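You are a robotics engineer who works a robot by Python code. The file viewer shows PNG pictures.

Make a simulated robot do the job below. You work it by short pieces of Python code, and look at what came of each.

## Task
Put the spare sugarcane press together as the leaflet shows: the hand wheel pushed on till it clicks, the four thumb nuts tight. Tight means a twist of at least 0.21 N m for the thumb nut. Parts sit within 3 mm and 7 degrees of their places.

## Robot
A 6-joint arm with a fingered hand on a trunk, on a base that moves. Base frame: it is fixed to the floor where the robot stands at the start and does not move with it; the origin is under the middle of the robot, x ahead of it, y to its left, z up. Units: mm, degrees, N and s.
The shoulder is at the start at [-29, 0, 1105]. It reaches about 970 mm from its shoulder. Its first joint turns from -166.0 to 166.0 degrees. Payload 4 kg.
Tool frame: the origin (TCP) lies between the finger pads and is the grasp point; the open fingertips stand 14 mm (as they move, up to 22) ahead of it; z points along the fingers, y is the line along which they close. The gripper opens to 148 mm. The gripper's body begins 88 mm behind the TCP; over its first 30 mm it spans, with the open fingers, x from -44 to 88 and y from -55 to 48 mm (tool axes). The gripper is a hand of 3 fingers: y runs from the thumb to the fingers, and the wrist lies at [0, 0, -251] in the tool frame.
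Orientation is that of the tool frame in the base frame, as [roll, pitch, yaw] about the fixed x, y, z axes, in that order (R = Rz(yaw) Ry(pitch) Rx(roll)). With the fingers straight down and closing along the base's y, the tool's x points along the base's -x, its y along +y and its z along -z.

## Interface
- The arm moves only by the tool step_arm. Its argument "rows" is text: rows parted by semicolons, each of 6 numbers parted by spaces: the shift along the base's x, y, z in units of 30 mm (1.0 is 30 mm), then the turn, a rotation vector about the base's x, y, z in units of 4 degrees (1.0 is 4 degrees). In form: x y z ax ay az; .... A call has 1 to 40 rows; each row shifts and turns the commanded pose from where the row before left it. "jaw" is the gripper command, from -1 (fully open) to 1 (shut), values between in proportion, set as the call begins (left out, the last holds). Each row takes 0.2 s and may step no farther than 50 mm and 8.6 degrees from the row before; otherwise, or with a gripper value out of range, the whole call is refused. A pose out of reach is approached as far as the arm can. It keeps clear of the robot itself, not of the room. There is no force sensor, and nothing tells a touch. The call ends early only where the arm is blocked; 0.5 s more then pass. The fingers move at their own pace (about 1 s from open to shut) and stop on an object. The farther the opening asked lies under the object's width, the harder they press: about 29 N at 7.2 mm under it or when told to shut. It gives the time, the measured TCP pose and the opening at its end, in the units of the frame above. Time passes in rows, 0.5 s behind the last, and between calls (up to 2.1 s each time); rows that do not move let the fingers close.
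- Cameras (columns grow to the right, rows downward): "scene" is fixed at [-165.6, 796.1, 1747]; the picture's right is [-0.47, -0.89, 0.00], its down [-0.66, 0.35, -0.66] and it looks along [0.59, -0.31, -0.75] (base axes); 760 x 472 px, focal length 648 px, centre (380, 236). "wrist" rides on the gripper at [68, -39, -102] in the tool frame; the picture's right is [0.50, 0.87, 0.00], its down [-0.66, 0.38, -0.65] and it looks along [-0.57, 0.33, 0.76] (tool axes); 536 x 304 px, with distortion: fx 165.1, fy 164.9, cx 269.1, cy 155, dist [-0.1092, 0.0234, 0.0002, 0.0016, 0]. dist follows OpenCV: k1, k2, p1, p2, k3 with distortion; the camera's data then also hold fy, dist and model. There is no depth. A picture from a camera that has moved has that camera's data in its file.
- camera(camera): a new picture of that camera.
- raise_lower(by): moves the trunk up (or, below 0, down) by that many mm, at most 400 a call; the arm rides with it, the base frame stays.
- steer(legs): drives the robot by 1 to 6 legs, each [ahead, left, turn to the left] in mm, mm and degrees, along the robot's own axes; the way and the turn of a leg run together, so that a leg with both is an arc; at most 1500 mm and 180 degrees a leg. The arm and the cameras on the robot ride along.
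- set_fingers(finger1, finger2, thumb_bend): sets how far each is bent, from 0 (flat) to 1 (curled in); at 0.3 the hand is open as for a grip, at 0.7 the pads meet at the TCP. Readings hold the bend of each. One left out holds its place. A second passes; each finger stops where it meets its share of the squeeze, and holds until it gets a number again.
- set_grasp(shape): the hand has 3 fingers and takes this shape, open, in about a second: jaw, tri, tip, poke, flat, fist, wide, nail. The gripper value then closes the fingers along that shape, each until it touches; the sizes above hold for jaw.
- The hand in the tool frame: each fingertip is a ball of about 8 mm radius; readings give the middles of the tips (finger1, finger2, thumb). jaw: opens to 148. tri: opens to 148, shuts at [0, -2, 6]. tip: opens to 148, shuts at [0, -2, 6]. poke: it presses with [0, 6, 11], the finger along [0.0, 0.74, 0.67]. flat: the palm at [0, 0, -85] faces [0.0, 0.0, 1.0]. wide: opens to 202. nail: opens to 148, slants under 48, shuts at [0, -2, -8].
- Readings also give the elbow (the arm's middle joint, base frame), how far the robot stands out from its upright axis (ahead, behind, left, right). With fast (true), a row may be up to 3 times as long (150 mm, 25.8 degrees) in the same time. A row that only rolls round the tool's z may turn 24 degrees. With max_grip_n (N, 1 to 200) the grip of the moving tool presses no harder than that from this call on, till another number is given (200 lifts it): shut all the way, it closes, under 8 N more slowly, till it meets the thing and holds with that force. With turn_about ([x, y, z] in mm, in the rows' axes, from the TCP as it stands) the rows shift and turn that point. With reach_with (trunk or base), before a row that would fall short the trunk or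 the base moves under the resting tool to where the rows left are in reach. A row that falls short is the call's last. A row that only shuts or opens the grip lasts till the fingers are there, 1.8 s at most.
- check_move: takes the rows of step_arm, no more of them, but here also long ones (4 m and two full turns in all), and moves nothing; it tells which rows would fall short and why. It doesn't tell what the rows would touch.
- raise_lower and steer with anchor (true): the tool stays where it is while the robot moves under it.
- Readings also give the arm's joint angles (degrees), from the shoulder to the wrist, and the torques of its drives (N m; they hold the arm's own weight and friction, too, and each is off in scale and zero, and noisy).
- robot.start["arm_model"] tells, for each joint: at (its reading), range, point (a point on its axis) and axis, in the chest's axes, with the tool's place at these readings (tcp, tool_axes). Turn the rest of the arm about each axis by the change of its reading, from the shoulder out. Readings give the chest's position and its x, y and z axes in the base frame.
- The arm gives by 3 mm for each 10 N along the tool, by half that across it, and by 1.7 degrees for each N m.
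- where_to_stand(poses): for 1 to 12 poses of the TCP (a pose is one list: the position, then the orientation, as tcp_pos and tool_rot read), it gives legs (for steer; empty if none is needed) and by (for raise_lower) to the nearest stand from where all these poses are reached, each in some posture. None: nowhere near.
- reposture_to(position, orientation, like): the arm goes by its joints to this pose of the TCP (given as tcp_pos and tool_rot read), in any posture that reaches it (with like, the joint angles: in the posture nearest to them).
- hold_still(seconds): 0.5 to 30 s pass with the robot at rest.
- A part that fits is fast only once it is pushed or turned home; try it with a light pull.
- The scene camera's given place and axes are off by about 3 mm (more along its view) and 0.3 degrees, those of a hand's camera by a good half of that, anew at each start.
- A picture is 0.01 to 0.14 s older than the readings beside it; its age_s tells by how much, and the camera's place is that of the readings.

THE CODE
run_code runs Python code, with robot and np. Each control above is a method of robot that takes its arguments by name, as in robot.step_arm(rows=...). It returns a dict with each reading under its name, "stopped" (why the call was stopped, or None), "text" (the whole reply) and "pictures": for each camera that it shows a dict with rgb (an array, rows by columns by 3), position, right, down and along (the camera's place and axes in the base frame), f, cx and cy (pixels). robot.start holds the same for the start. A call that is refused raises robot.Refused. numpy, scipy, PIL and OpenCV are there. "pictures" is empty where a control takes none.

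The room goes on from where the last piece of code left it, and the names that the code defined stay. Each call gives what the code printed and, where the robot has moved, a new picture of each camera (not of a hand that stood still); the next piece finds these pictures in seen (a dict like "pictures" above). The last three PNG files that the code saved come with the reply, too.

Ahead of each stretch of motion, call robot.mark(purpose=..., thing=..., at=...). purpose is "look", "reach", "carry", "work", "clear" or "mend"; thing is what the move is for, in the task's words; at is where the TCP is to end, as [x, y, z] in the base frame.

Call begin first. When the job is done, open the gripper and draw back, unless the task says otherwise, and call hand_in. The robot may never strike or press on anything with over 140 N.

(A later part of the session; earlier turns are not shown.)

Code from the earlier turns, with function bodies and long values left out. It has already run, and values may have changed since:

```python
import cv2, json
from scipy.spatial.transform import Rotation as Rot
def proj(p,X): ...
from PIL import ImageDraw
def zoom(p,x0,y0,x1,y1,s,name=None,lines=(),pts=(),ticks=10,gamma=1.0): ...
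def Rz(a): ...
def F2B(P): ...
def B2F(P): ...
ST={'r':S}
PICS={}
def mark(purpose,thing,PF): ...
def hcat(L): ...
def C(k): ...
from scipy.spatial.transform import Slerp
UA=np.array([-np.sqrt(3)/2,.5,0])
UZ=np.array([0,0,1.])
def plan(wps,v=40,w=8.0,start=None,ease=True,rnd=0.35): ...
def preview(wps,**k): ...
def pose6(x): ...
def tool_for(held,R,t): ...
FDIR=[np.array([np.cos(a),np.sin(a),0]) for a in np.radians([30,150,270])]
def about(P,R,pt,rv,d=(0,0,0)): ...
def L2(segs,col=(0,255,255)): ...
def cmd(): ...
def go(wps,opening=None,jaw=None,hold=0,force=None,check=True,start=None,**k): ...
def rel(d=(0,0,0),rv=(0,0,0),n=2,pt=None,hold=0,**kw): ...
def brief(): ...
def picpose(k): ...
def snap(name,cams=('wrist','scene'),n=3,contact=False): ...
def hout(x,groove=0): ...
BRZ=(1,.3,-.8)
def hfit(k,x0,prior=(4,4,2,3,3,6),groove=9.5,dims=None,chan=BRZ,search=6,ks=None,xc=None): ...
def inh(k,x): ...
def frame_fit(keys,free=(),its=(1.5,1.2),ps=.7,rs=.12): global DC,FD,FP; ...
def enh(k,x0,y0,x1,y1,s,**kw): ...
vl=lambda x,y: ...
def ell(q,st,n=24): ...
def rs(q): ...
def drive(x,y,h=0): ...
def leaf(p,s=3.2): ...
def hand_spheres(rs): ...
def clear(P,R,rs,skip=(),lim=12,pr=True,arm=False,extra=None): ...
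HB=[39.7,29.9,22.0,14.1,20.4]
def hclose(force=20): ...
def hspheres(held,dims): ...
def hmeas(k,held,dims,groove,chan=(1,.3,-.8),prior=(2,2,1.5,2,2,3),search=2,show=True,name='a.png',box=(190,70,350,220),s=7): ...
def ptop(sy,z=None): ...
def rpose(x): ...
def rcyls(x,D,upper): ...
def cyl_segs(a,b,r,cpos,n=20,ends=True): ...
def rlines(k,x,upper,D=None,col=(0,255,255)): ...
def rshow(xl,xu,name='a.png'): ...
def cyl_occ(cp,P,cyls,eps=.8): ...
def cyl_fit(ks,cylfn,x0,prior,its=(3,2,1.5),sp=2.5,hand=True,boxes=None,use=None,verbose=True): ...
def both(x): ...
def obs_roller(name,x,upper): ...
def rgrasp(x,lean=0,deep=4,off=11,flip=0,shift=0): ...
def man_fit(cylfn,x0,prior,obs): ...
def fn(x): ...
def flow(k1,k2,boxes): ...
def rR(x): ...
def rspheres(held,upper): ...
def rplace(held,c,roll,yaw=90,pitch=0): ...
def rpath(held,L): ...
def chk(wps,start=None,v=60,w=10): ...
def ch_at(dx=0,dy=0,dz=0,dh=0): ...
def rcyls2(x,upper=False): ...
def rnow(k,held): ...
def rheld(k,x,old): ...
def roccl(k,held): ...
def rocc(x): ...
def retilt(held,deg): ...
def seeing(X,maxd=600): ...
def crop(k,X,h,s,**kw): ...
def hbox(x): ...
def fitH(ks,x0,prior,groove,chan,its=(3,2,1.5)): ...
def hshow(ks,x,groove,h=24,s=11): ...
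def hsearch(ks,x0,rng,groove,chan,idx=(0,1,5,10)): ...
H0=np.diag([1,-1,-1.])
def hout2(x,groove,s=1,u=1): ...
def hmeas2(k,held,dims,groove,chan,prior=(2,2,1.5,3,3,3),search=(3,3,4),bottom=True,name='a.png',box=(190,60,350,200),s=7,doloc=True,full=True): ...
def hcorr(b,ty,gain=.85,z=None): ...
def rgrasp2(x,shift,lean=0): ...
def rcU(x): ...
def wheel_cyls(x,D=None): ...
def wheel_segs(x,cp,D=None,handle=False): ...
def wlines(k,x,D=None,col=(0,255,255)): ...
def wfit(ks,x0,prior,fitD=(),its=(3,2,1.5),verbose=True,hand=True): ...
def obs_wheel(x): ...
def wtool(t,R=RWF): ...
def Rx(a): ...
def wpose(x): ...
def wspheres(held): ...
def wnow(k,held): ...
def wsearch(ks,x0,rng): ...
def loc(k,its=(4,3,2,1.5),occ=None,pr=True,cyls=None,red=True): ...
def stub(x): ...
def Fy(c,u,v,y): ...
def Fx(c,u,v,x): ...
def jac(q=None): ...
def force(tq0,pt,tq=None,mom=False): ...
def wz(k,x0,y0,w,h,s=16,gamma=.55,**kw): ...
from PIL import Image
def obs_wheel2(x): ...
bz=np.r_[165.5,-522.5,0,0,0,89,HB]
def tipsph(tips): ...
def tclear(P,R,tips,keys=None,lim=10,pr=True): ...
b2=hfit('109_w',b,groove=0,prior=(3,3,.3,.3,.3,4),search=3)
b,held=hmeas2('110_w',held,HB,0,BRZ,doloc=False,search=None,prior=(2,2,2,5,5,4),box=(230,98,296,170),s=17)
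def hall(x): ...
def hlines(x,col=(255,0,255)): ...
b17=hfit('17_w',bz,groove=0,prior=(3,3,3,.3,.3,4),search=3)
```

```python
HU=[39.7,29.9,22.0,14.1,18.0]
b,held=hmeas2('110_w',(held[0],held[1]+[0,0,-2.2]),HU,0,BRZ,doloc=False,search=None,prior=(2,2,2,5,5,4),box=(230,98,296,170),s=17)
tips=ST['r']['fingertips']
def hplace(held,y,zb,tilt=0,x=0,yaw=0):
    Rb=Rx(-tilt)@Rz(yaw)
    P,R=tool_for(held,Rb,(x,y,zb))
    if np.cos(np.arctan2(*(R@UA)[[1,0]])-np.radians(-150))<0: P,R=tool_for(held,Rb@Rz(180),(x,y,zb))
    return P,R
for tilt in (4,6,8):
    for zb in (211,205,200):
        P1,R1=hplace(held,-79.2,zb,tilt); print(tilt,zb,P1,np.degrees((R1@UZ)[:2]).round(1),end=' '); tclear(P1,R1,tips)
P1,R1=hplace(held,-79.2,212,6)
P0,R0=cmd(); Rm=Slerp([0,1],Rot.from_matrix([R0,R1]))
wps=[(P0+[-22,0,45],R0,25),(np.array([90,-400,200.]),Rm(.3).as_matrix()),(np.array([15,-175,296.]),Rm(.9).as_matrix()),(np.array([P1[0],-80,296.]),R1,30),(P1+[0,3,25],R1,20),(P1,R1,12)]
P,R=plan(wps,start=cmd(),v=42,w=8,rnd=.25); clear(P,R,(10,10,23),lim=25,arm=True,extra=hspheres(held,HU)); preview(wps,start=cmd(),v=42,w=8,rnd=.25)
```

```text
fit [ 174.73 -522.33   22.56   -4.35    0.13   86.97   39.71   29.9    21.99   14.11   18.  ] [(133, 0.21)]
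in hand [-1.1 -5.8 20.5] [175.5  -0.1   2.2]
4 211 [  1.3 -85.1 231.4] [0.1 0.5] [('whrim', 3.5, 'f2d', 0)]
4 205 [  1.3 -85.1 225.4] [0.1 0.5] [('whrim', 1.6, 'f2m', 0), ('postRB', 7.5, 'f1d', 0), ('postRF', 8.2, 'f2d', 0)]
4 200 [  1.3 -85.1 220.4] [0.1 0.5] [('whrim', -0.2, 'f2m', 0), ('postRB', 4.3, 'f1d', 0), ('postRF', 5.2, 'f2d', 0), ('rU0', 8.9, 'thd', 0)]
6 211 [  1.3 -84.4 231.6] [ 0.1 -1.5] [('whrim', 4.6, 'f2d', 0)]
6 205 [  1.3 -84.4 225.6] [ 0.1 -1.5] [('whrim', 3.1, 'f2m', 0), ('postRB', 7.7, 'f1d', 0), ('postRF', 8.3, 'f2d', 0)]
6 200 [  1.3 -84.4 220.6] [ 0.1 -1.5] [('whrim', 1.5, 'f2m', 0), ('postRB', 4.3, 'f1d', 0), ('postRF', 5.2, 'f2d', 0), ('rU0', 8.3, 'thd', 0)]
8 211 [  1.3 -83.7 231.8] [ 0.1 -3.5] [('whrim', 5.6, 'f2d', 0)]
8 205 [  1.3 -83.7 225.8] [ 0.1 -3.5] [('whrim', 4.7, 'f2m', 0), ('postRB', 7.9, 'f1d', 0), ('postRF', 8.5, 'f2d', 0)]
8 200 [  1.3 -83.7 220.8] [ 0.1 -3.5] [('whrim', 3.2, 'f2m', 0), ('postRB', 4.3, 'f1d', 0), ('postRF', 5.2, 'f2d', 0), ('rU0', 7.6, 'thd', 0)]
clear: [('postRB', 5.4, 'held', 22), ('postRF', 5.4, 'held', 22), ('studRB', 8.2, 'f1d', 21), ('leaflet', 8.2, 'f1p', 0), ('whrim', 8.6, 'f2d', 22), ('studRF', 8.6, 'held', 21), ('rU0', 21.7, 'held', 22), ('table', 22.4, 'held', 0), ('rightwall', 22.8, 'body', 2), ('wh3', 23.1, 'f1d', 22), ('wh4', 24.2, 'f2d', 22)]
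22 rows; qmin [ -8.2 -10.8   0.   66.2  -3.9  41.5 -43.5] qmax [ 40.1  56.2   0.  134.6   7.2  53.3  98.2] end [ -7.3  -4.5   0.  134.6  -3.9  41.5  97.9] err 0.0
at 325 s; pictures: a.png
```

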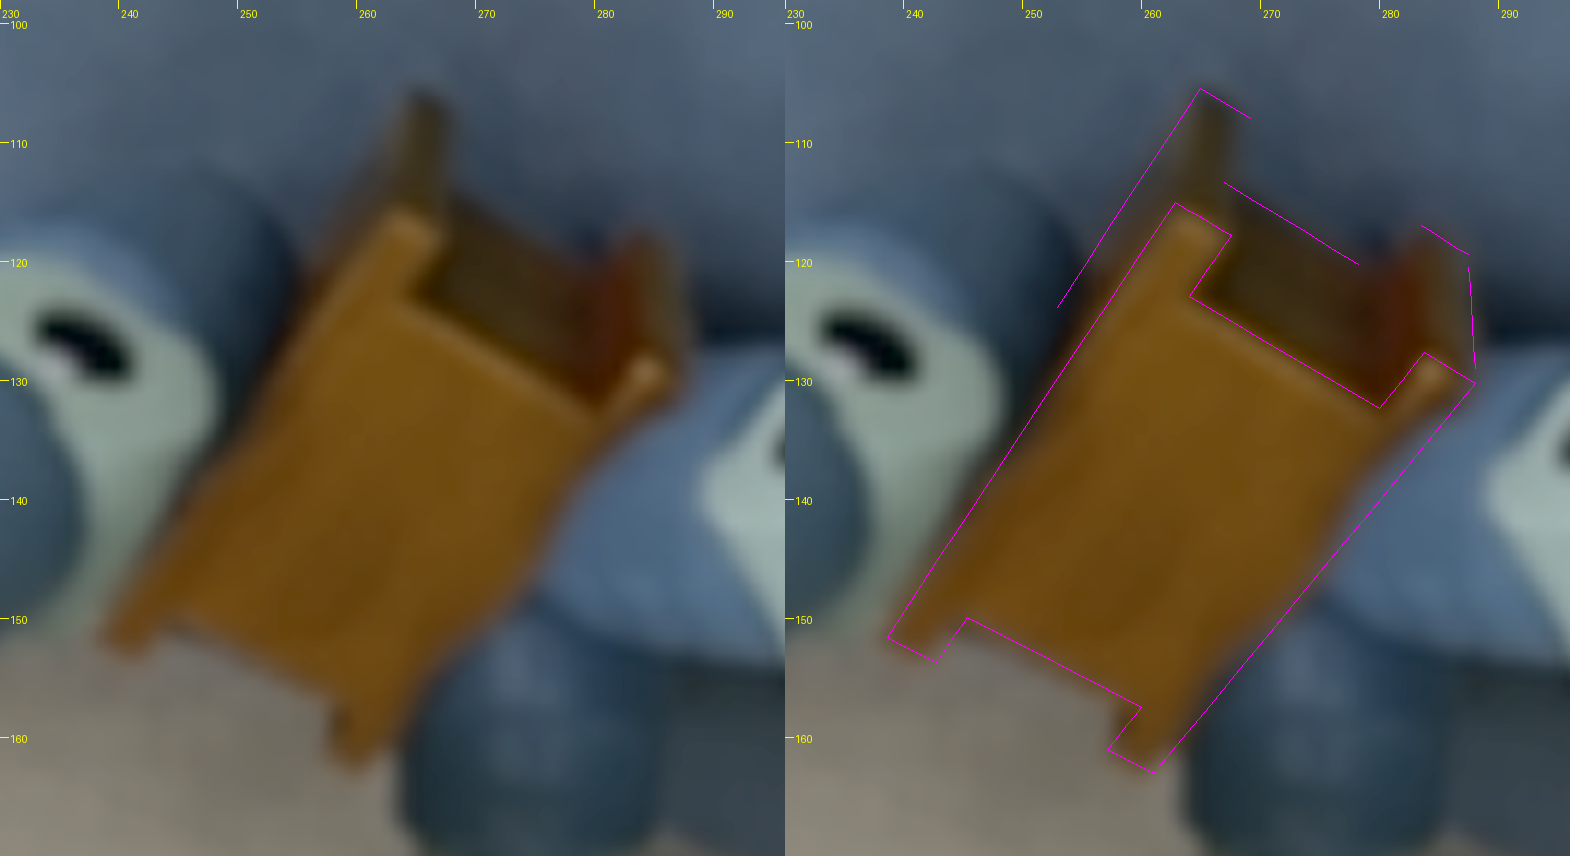

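```python
mark('carry','upper bronze bearing',P1)
go(wps,v=42,w=8,rnd=.25); brief()
snap('111')
b,held=hmeas2('111_w',held,HU,0,BRZ,search=(2.5,2.5,3),prior=(2,2,1.5,3,3,3),box=(200,70,330,200),s=9)
TQ0=ST['r']['joint torques']
```

```text
t 329.3 tcp [  0.9 -82.7 233.9] -cmd [-0.4  1.7  1.3] [-0.2  0.  -0.3] phi -148.1 tilt [ 0.1 -1.7] w 6.0 
  tq [1.06, -7.18, 0.12, -4.52, -0.79, 0.0, -0.04] tips [[4.6, 7.0, 5.2], [-6.9, 7.1, 3.8], [-0.2, -24.7, 9.9]]
loc 111_w 153 0.15 e [0.35, 0.12, 1.36, 0.11, -0.04, -0.01] tcp [  1.1 -83.6 232.5] -meas [ 0.2 -0.9 -1.4] -cmd [-0.2  0.8 -0.1]
search [  0.9 -76.2  -1.   18. ] 60.0
fit [ -2.01 -78.6  210.25 -12.44   2.76   0.69  39.7   29.92  21.95  14.13  18.  ] [(128, 0.16)]
in hand [-2.9 -5.8 22.1] [169.3  -2.8   1.1]
at 329 s; pictures: scene, wrist, a.png
```

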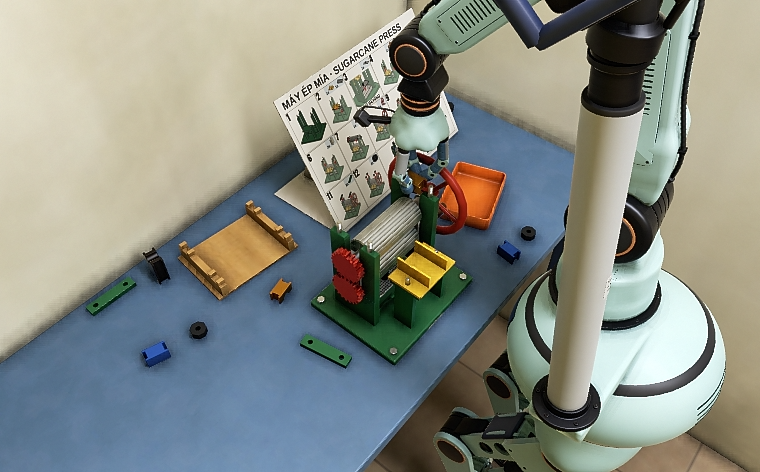

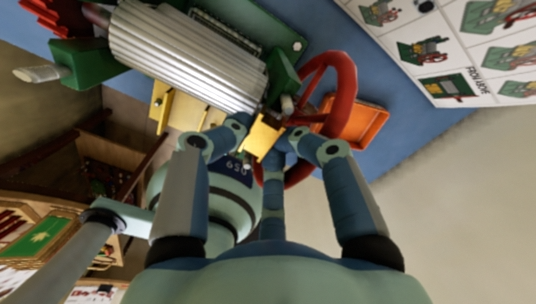

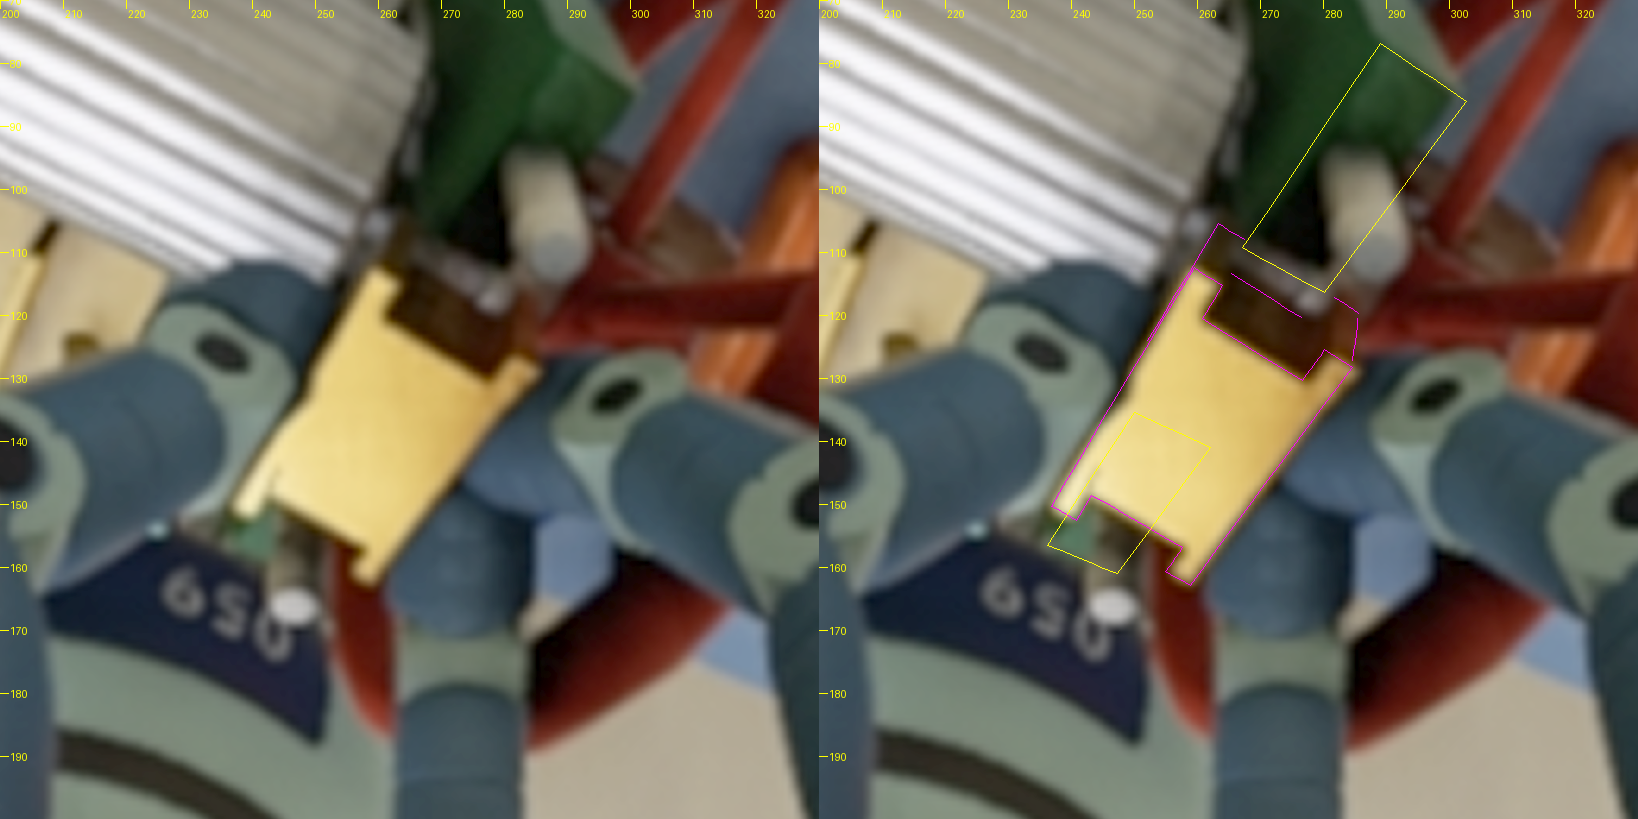

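```python
def hl2(x,col=(255,0,255)):
    T,Bt=hall(x); return [(F2B(T),col),(F2B(Bt),(0,255,255))]
snap('111',cams=('scene',),n=6)
hcat([crop('111_s',(0,-79,215),24,15,gamma=.7),crop('111_s',(0,-79,215),24,15,gamma=.7,lines=hl2(b)+L2(ptop(-1),(255,255,0)))]).save('a.png')
hcat([zoom(C('111_w'),230,95,300,170,11,gamma=.45),zoom(C('111_w'),230,95,300,170,11,gamma=.45,lines=hlines(b)+L2(ptop(-1),(255,255,0)))]).save('b.png')
tips=ST['r']['fingertips']
for tilt in (8,10,12):
    for zb in (205,201):
        P1,R1=hplace(held,-79.,zb,tilt); print(tilt,zb,P1,np.degrees((R1@UZ)[:2]).round(1),end=' '); tclear(P1,R1,tips)
```

```text
8 205 [  2.  -85.8 227. ] [2.8 2.6] [('whrim', 2.6, 'f2m', 0), ('postRB', 7.0, 'f1d', 0), ('postRF', 8.8, 'f2d', 0)]
8 201 [  2.  -85.8 223. ] [2.8 2.6] [('whrim', 1.0, 'f2m', 0), ('postRB', 4.0, 'f1d', 0), ('postRF', 6.0, 'f2d', 0)]
10 205 [  2.  -85.  227.2] [2.8 0.7] [('whrim', 4.3, 'f2m', 0), ('postRB', 7.2, 'f1d', 0), ('postRF', 9.0, 'f2d', 0)]
10 201 [  2.  -85.  223.2] [2.8 0.7] [('whrim', 2.7, 'f2m', 0), ('postRB', 4.1, 'f1d', 0), ('postRF', 6.0, 'f2d', 0)]
12 205 [  2.  -84.2 227.4] [ 2.8 -1.3] [('whrim', 5.9, 'f2m', 0), ('postRB', 7.4, 'f1d', 0), ('postRF', 9.2, 'f2d', 0)]
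12 201 [  2.  -84.2 223.4] [ 2.8 -1.3] [('postRB', 4.2, 'f1d', 0), ('whrim', 4.5, 'f2m', 0), ('postRF', 6.1, 'f2d', 0)]
at 329 s; pictures: a.png, b.png
```

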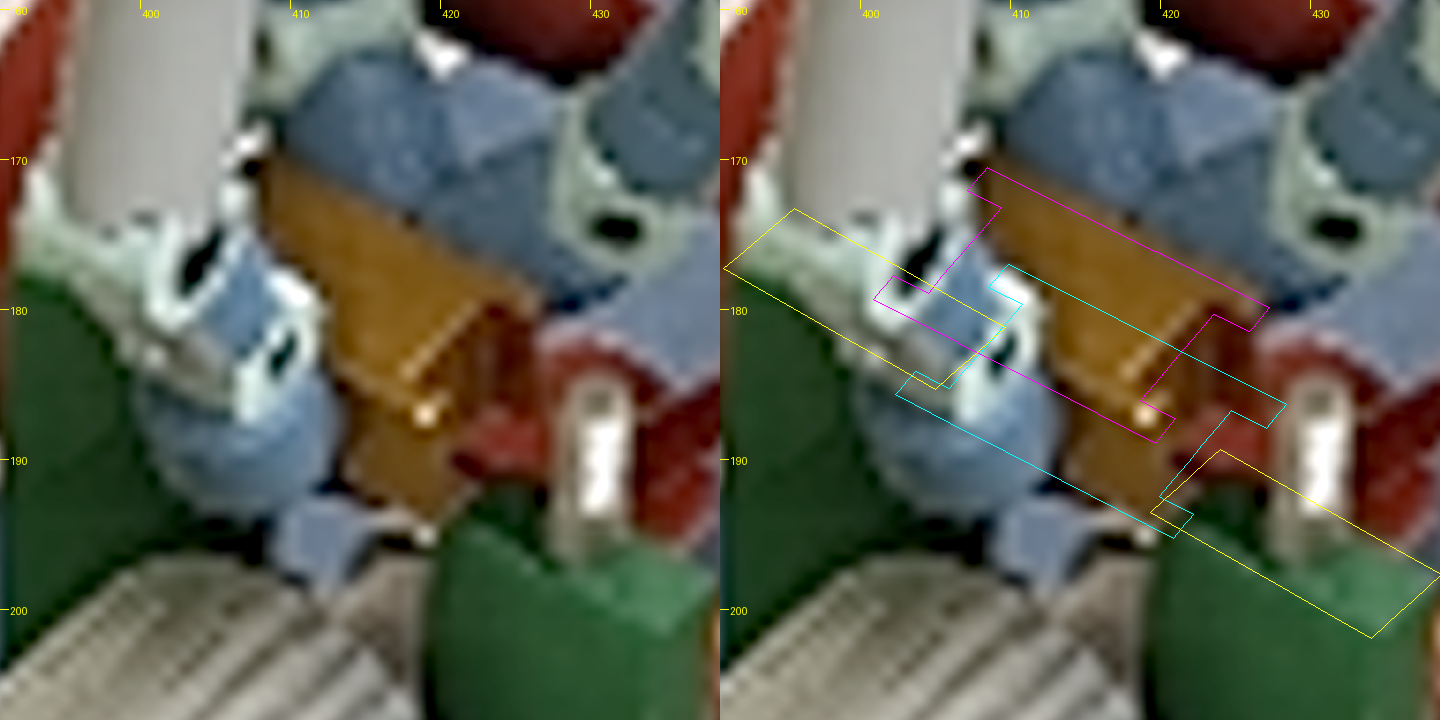

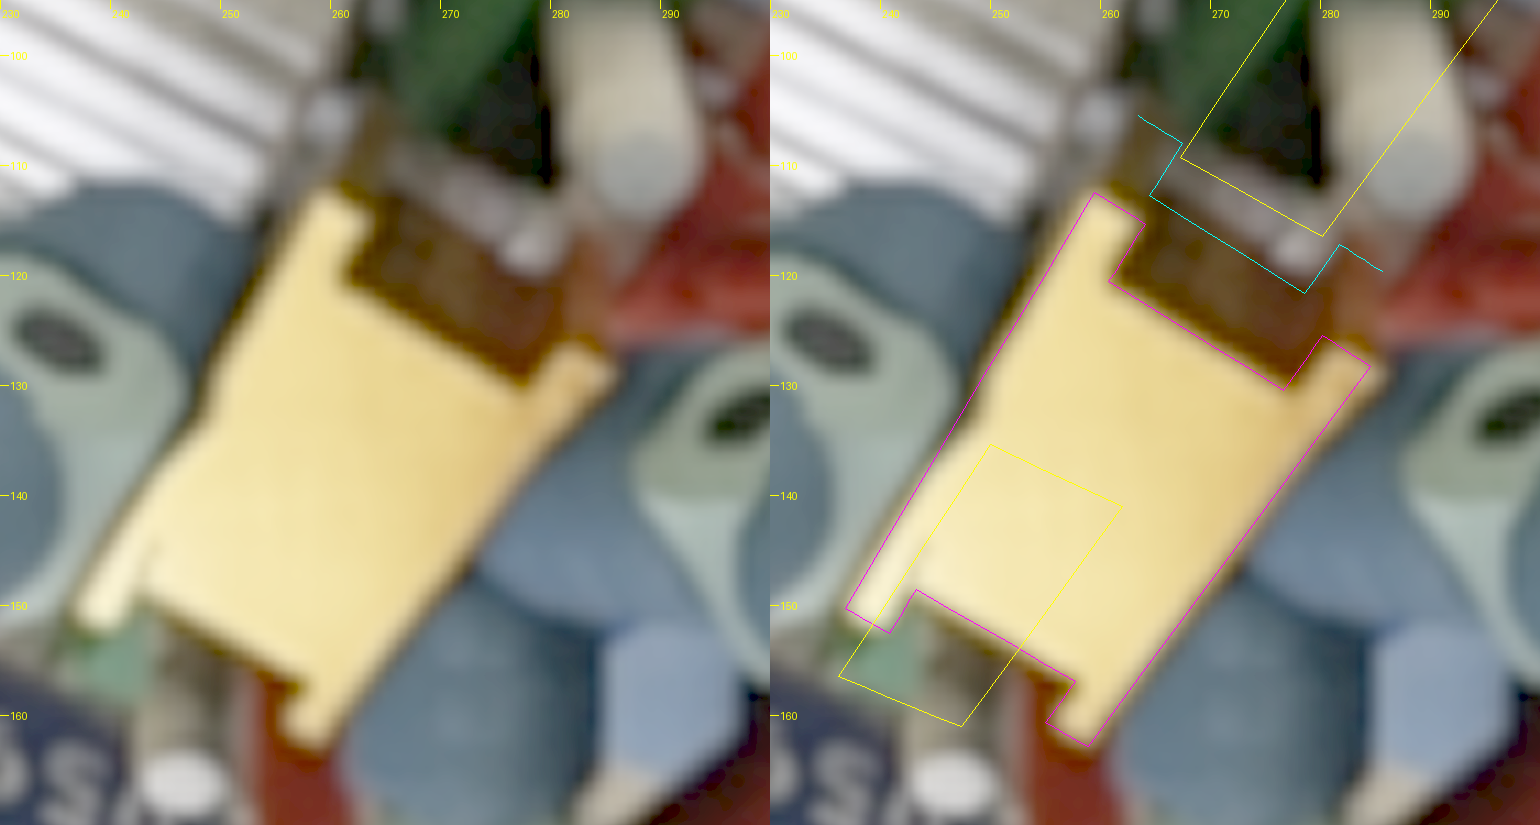

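```python
bb=np.r_[-0.7,-77.9,212.2,-12.4,2.5,.5]
P0,R0=cmd(); Pa,Ra=about(P0,R0,bb[:3],np.array([2.,-1.5,-.4]),(0.7,-1.1,-3))
Pb=Pa+[0,0,-8]
mark('carry','upper bronze bearing',Pb)
go([(Pa,Ra,4),(Pb,Ra,4)],w=2,rnd=.1); brief(); force(TQ0,(0,-79,205))
snap('112')
held=(held[0],held[1]+[1.3,-.8,-1.8])
b,held2=hmeas2('112_w',held,HU,0,BRZ,search=(2.5,2.5,3),prior=(2,2,.7,3,3,3),box=(200,70,330,200),s=9)
hcat([crop('112_s',(0,-79,210),24,12,gamma=.7),crop('112_s',(0,-79,210),24,12,gamma=.7,lines=hl2(b)+L2(ptop(-1),(255,255,0)))]).save('b.png')
```

```text
t 330.8 tcp [  1.3 -84.1 225.2] -cmd [-0.1  2.1  3.8] [-0.7  0.4 -0.8] phi -149.0 tilt [ 1.2 -0.2] w 6.1 
  tq [2.64, -3.88, 0.14, -1.64, -1.64, 0.12, -0.28] tips [[3.9, 4.5, 4.2], [-5.7, 5.0, 4.4], [0.0, -24.8, 11.0]]
force [-0.3  4.7 10.6] moment  res [-0.1 -0.2  0.2 -0.2 -0.4 -7.2]
loc 112_w 150 0.2 e [1.1, 0.0, 1.09, 0.07, -0.07, 0.01] tcp [  0.6 -84.5 224.3] -meas [-0.8 -0.4 -0.9] -cmd [-0.8  1.7  2.9]
search [ -1.9 -76.6  -0.9  18. ] 60.0
fit [ -1.23 -76.12 203.62 -10.7    1.87  -0.61  39.7   29.91  21.96  14.13  18.  ] [(119, 0.14)]
in hand [-2.1 -8.5 20.6] [169.6  -3.1   1.5]
at 331 s; pictures: scene, wrist, a.png, b.png
```

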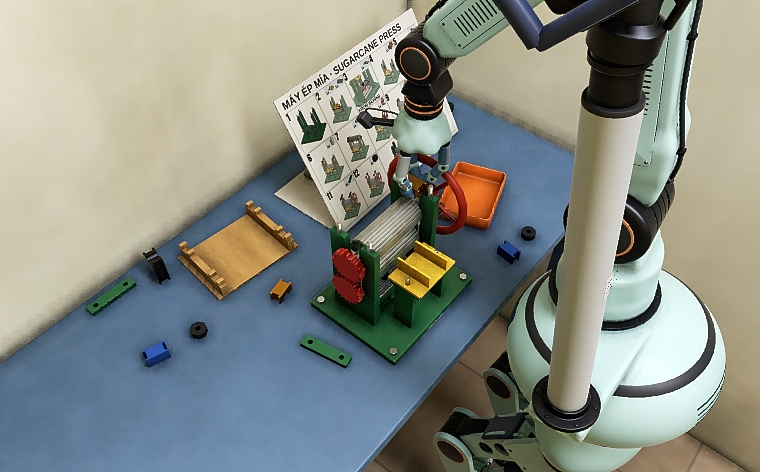

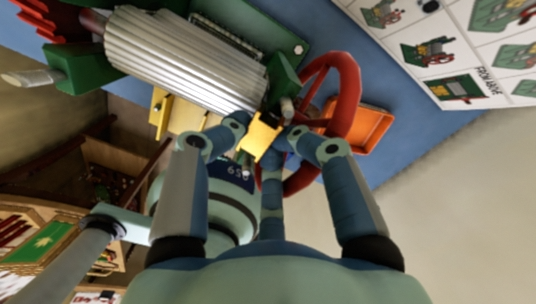

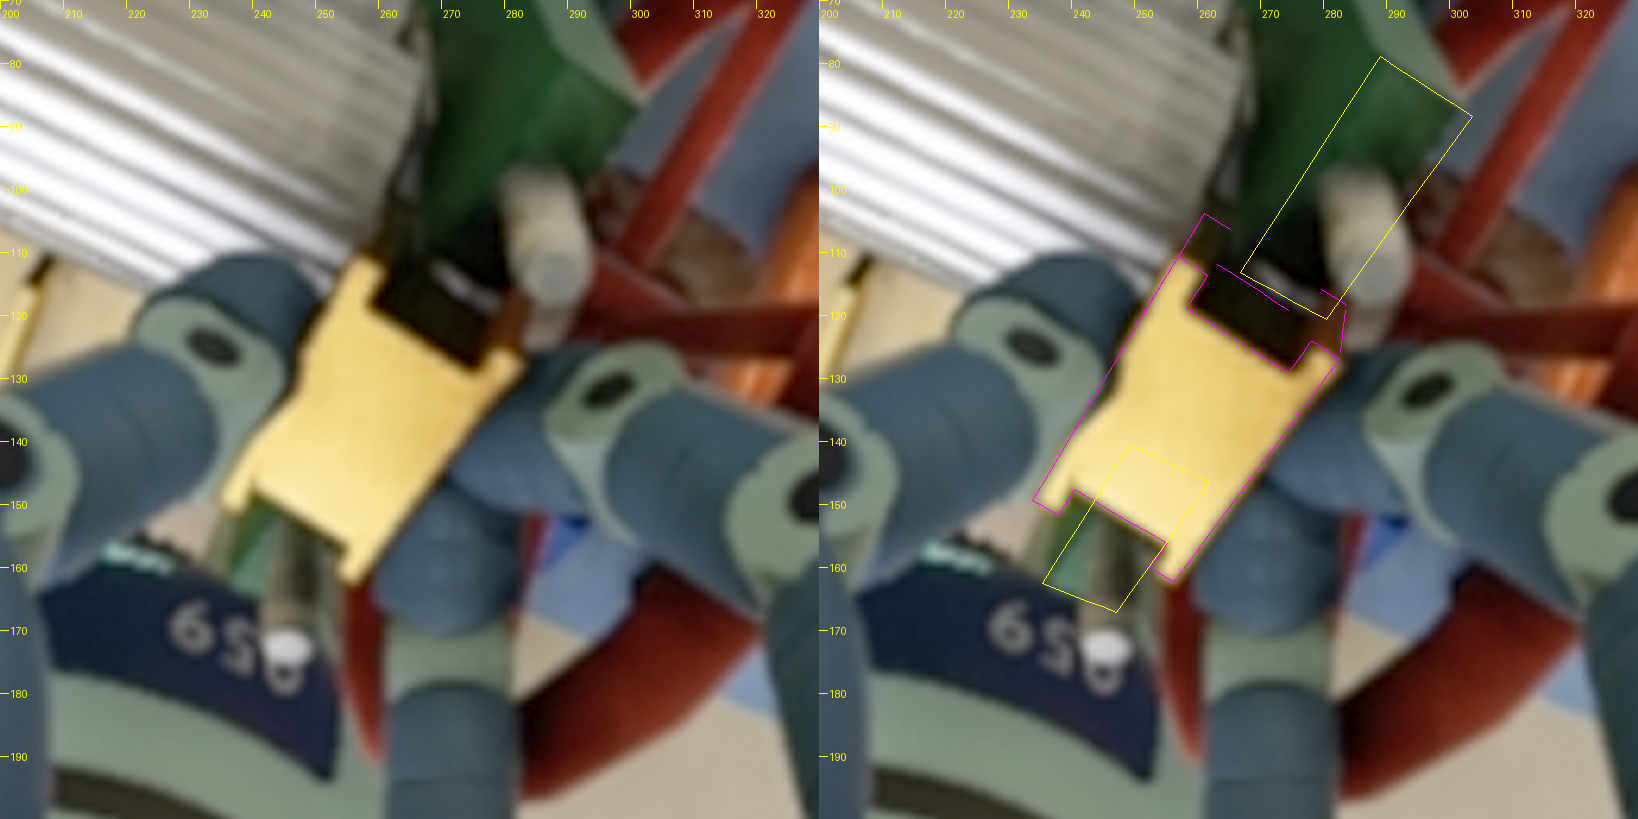

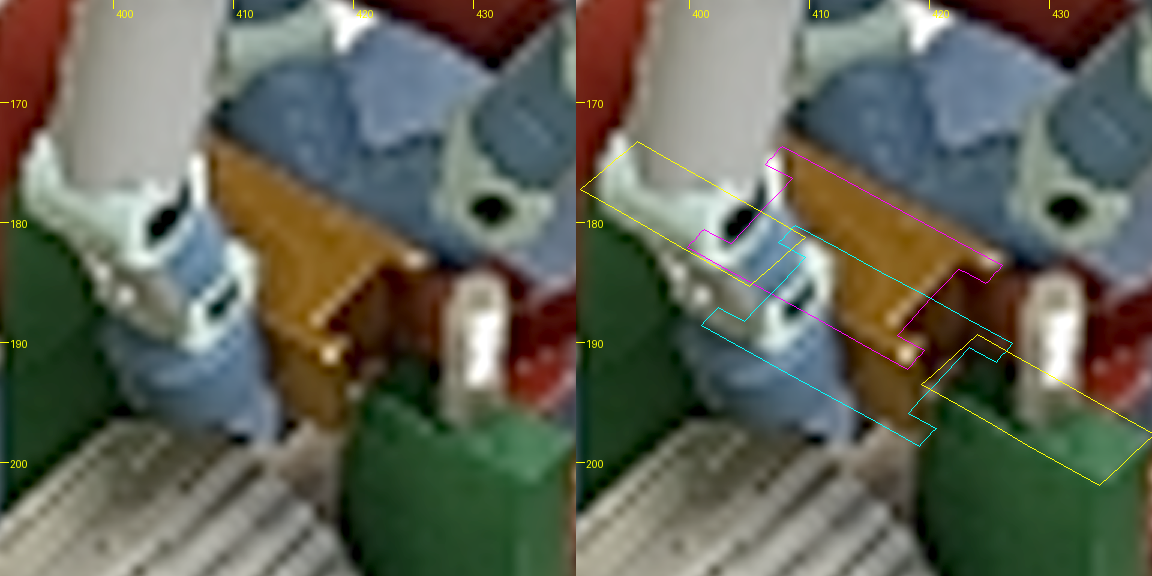

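```python
flow('111_s','112_s',[(330,248,358,270),(445,195,468,238)])
def fprofile(k,i,off=0,s=7):
    P,Rt=picpose(k); u=FDIR[i]; n=np.cross(UZ,u); cam=Rt.T@(B2F(C(k)['position'])-P); n=n*np.sign(n@cam)
    r,z=np.meshgrid(np.arange(-10,70,1/s),np.arange(-70,30,1/s)); X=P+(r[...,None]*u+z[...,None]*UZ+n*off)@Rt.T
    uv=proj(C(k),F2B(X.reshape(-1,3))).reshape(r.shape+(2,)).astype(np.float32); im=cv2.remap(C(k)['rgb'],uv[...,0],uv[...,1],cv2.INTER_CUBIC)
    I=Image.fromarray((255*(im/255.)**.7).astype(np.uint8)); d=ImageDraw.Draw(I,'RGBA')
    for a in range(-10,70,10): d.line([((a+10)*s,0),((a+10)*s,100*s)],fill=(255,255,0,70)); d.text(((a+10)*s+2,2),str(a))
    for a in range(-70,30,10): d.line([(0,(a+70)*s),(80*s,(a+70)*s)],fill=(255,255,0,70)); d.text((2,(a+70)*s+2),str(a))
    N,Q,rad=tipsph(PICS[k]['tips'])
    for nn,q,ra in zip(N,Q,rad):
        if nn[:2]==('f1','f2','th')[i]: x,y=(q@u+10)*s,(q[2]+70)*s; d.ellipse([x-ra*s,y-ra*s,x+ra*s,y+ra*s],outline=(255,0,255,110))
    t=np.array(PICS[k]['tips'][i]); x,y=(t@u+10)*s,(t[2]+70)*s; d.ellipse([x-8*s,y-8*s,x+8*s,y+8*s],outline=(0,255,255))
    return I
hcat([fprofile('110_w',0),fprofile('110_w',0,8),fprofile('110_w',2,8)]).save('a.png')
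hcat([crop(k,(0,-95,235),42,8,gamma=.7) for k in ['111_s','112_s']]).save('b.png')
```

```text
[(0.72, 0.5, 0.736), (0.04, -0.04, 0.944)]
at 331 s; pictures: a.png, b.png
```

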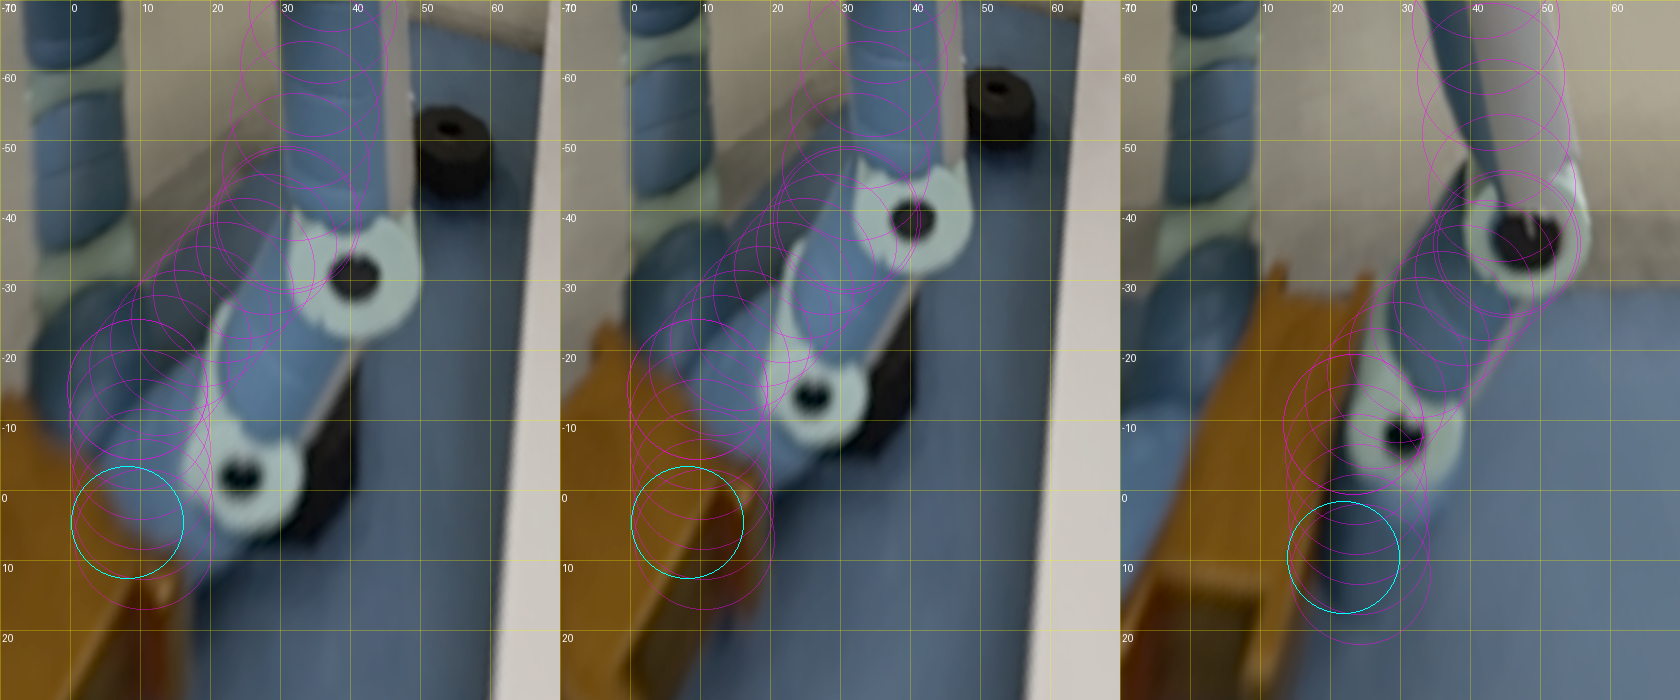

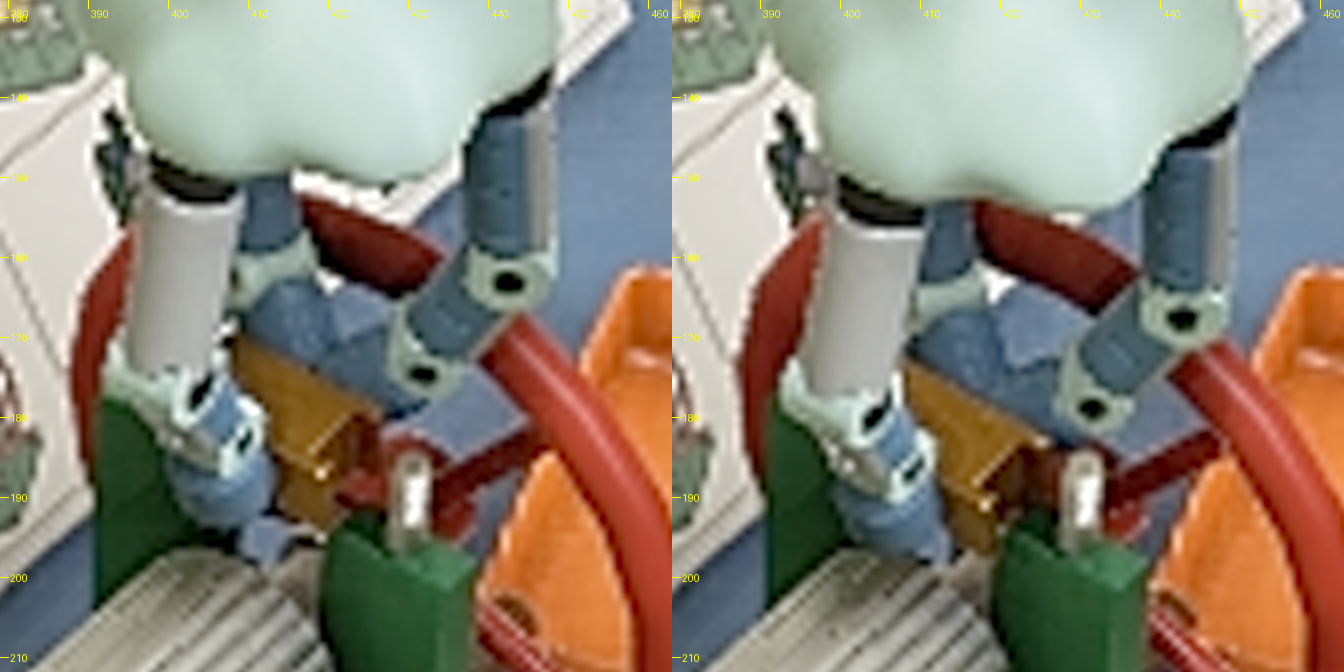

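```python
P0,R0=cmd()
Pa,Ra=about(P0,R0,np.array([0,-79,201.2]),np.array([-8.,0,0]),(0,0,4.5))
mark('carry','upper bronze bearing',Pa)
go([(Pa,Ra,3)],w=3,rnd=.1); brief(); force(TQ0,(0,-79,205))
snap('113')
b,held2=hmeas2('113_w',(held2[0],np.array([-1.6,-7.5,20])),HU,0,BRZ,search=(2.5,2.5,3),prior=(2,2,.7,3,3,3),box=(200,70,330,200),s=9)
hcat([crop('113_s',(0,-79,210),24,12,gamma=.7),crop('113_s',(0,-79,210),24,12,gamma=.7,lines=hl2(b)+L2(ptop(-1),(255,255,0)))]).save('b.png')
```

```text
t 331.8 tcp [  1.1 -84.2 224.2] -cmd [-0.3 -0.9 -2.5] [ 0.4 -0.1 -0.3] phi -148.6 tilt [ 1.6 -7. ] w 6.7 
  tq [0.76, -8.22, 0.24, -6.31, -0.5, 0.22, -0.02] tips [[3.8, 7.6, 5.2], [-6.0, 6.1, 4.3], [0.0, -24.2, 10.5]]
force [ 1.3 -1.8 -6.6] moment  res [ 0.8  1.8 -1.8  0.5  0.6  0.7]
loc 113_w 139 0.18 e [0.14, -0.6, 1.36, 0.07, 0.04, -0.07] tcp [  0.9 -84.2 223.4] -meas [-0.1  0.  -0.8] -cmd [-0.5 -0.9 -3.3]
search [ -0.7 -79.3  -0.6  18. ] 60.0
fit [ -0.96 -79.88 201.93 -17.69   1.38  -0.23  39.7   29.92  21.94  14.13  18.  ] [(135, 0.22)]
in hand [-2.3 -7.  20.7] [169.5  -2.9   1.3]
at 332 s; pictures: scene, wrist, a.png, b.png
```

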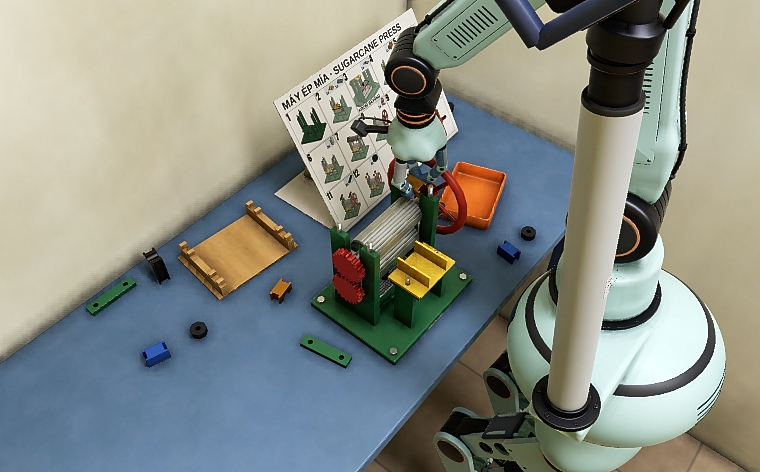

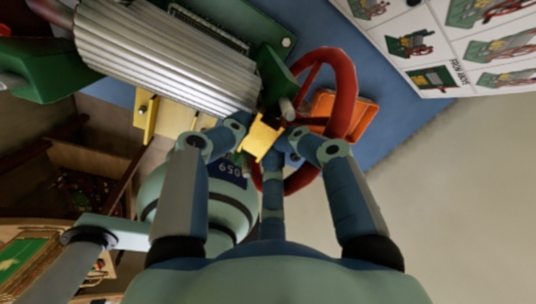

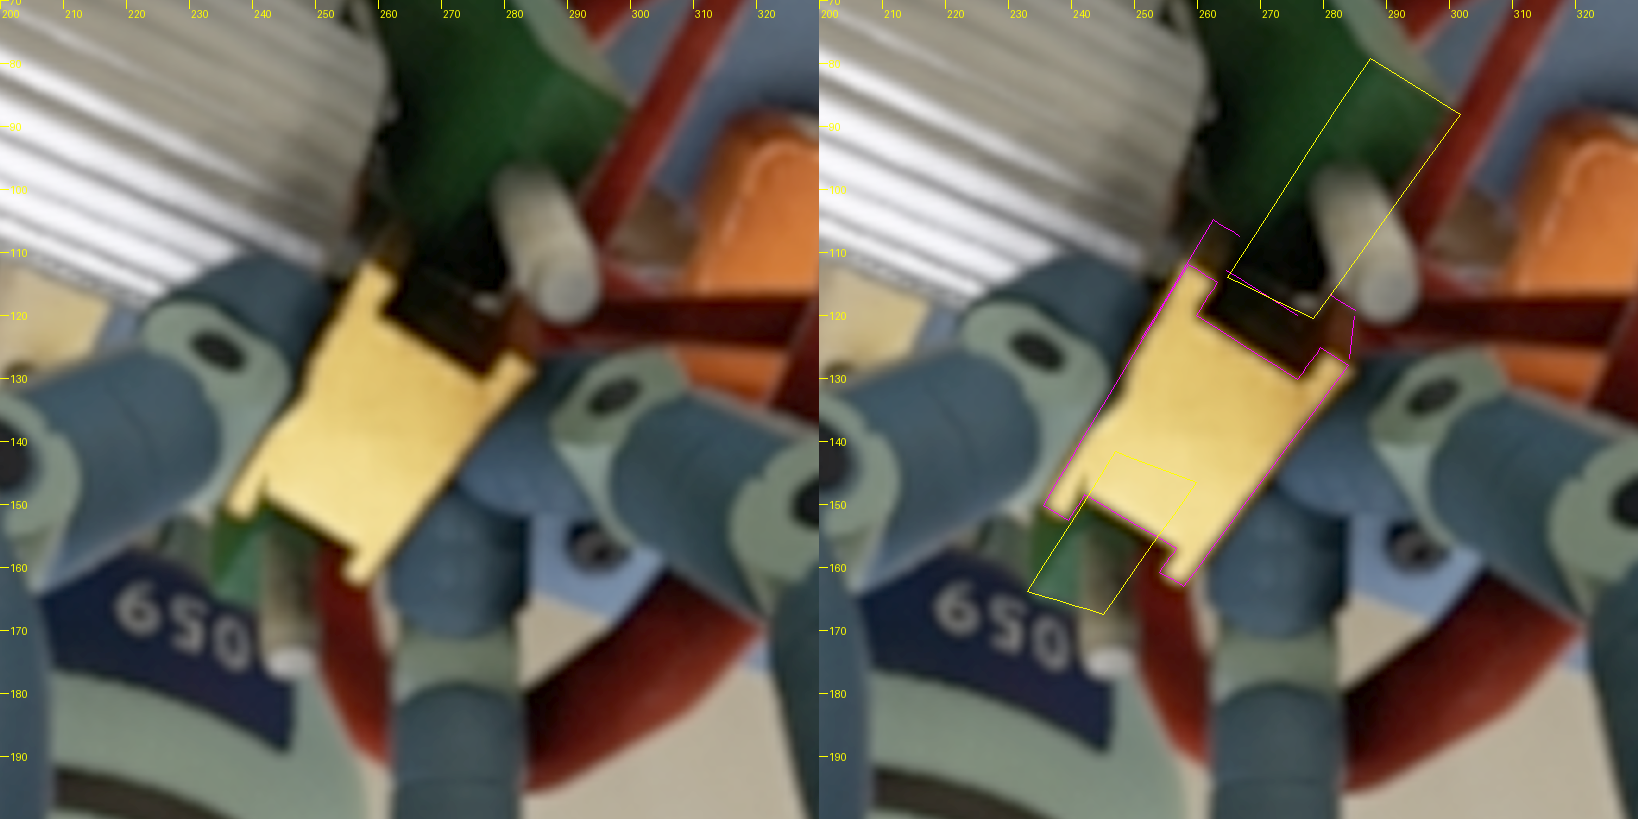

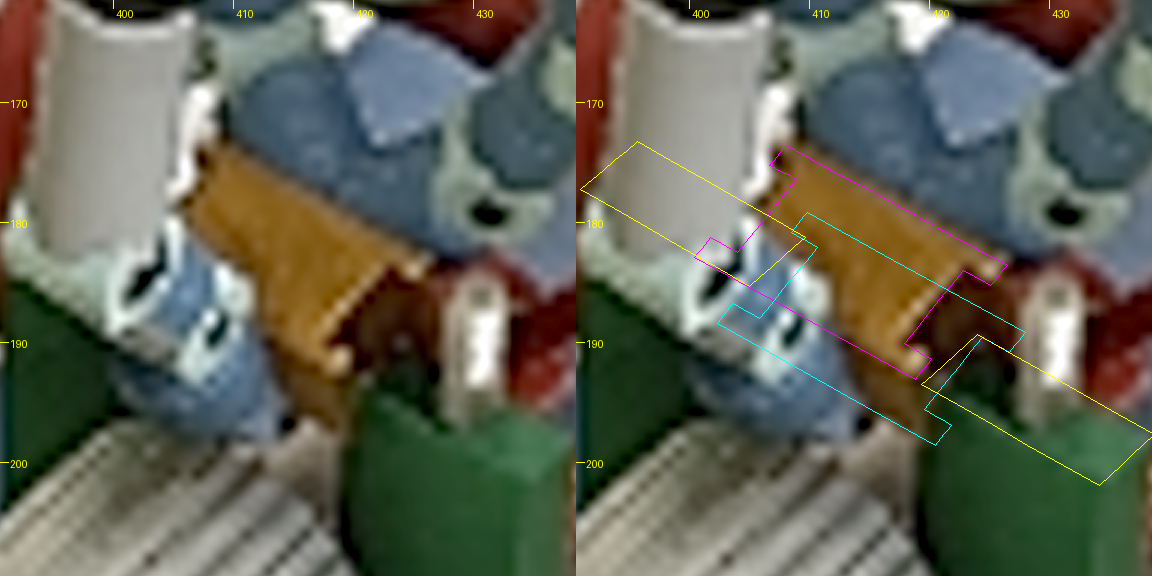

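```python
rel((0.3,0,-5.5),n=2); brief(); force(TQ0,(0,-79,205))
snap('114')
b,held2=hmeas2('114_w',held2,HU,0,BRZ,search=(2,2,2),prior=(2,2,.7,3,3,3),box=(200,70,330,200),s=9)
hcat([crop('114_s',(0,-79,210),24,12,gamma=.7),crop('114_s',(0,-79,210),24,12,gamma=.7,lines=hl2(b)+L2(ptop(-1),(255,255,0)))]).save('b.png')
```

```text
t 332.7 tcp [  1.4 -82.5 221.8] -cmd [-0.3  0.8  0.6] [ 0.3  0.  -0.3] phi -148.6 tilt [ 1.5 -7.1] w 7.1 
  tq [0.38, -7.38, 0.18, -5.43, -0.28, -0.1, -0.07] tips [[3.8, 6.5, 5.0], [-6.3, 6.8, 3.6], [0.0, -24.2, 10.5]]
force [ 0.7 -3.  -2.5] moment  res [ 0.8  1.1 -1.1  0.4  0.3 -1. ]
loc 114_w 144 0.19 e [0.2, 0.06, 1.64, 0.11, -0.04, -0.06] tcp [  1.  -83.3 220.2] -meas [-0.5 -0.8 -1.6] -cmd [-0.7  0.1 -1.1]
search [ -1.1 -80.   -0.8  18. ] 60.0
fit [ -1.16 -79.92 198.62 -18.37   1.79  -0.28  39.7   29.92  21.94  14.13  18.  ] [(133, 0.23)]
in hand [-2.5 -6.1 20.9] [169.   -3.2   1.4]
at 333 s; pictures: scene, wrist, a.png, b.png
```

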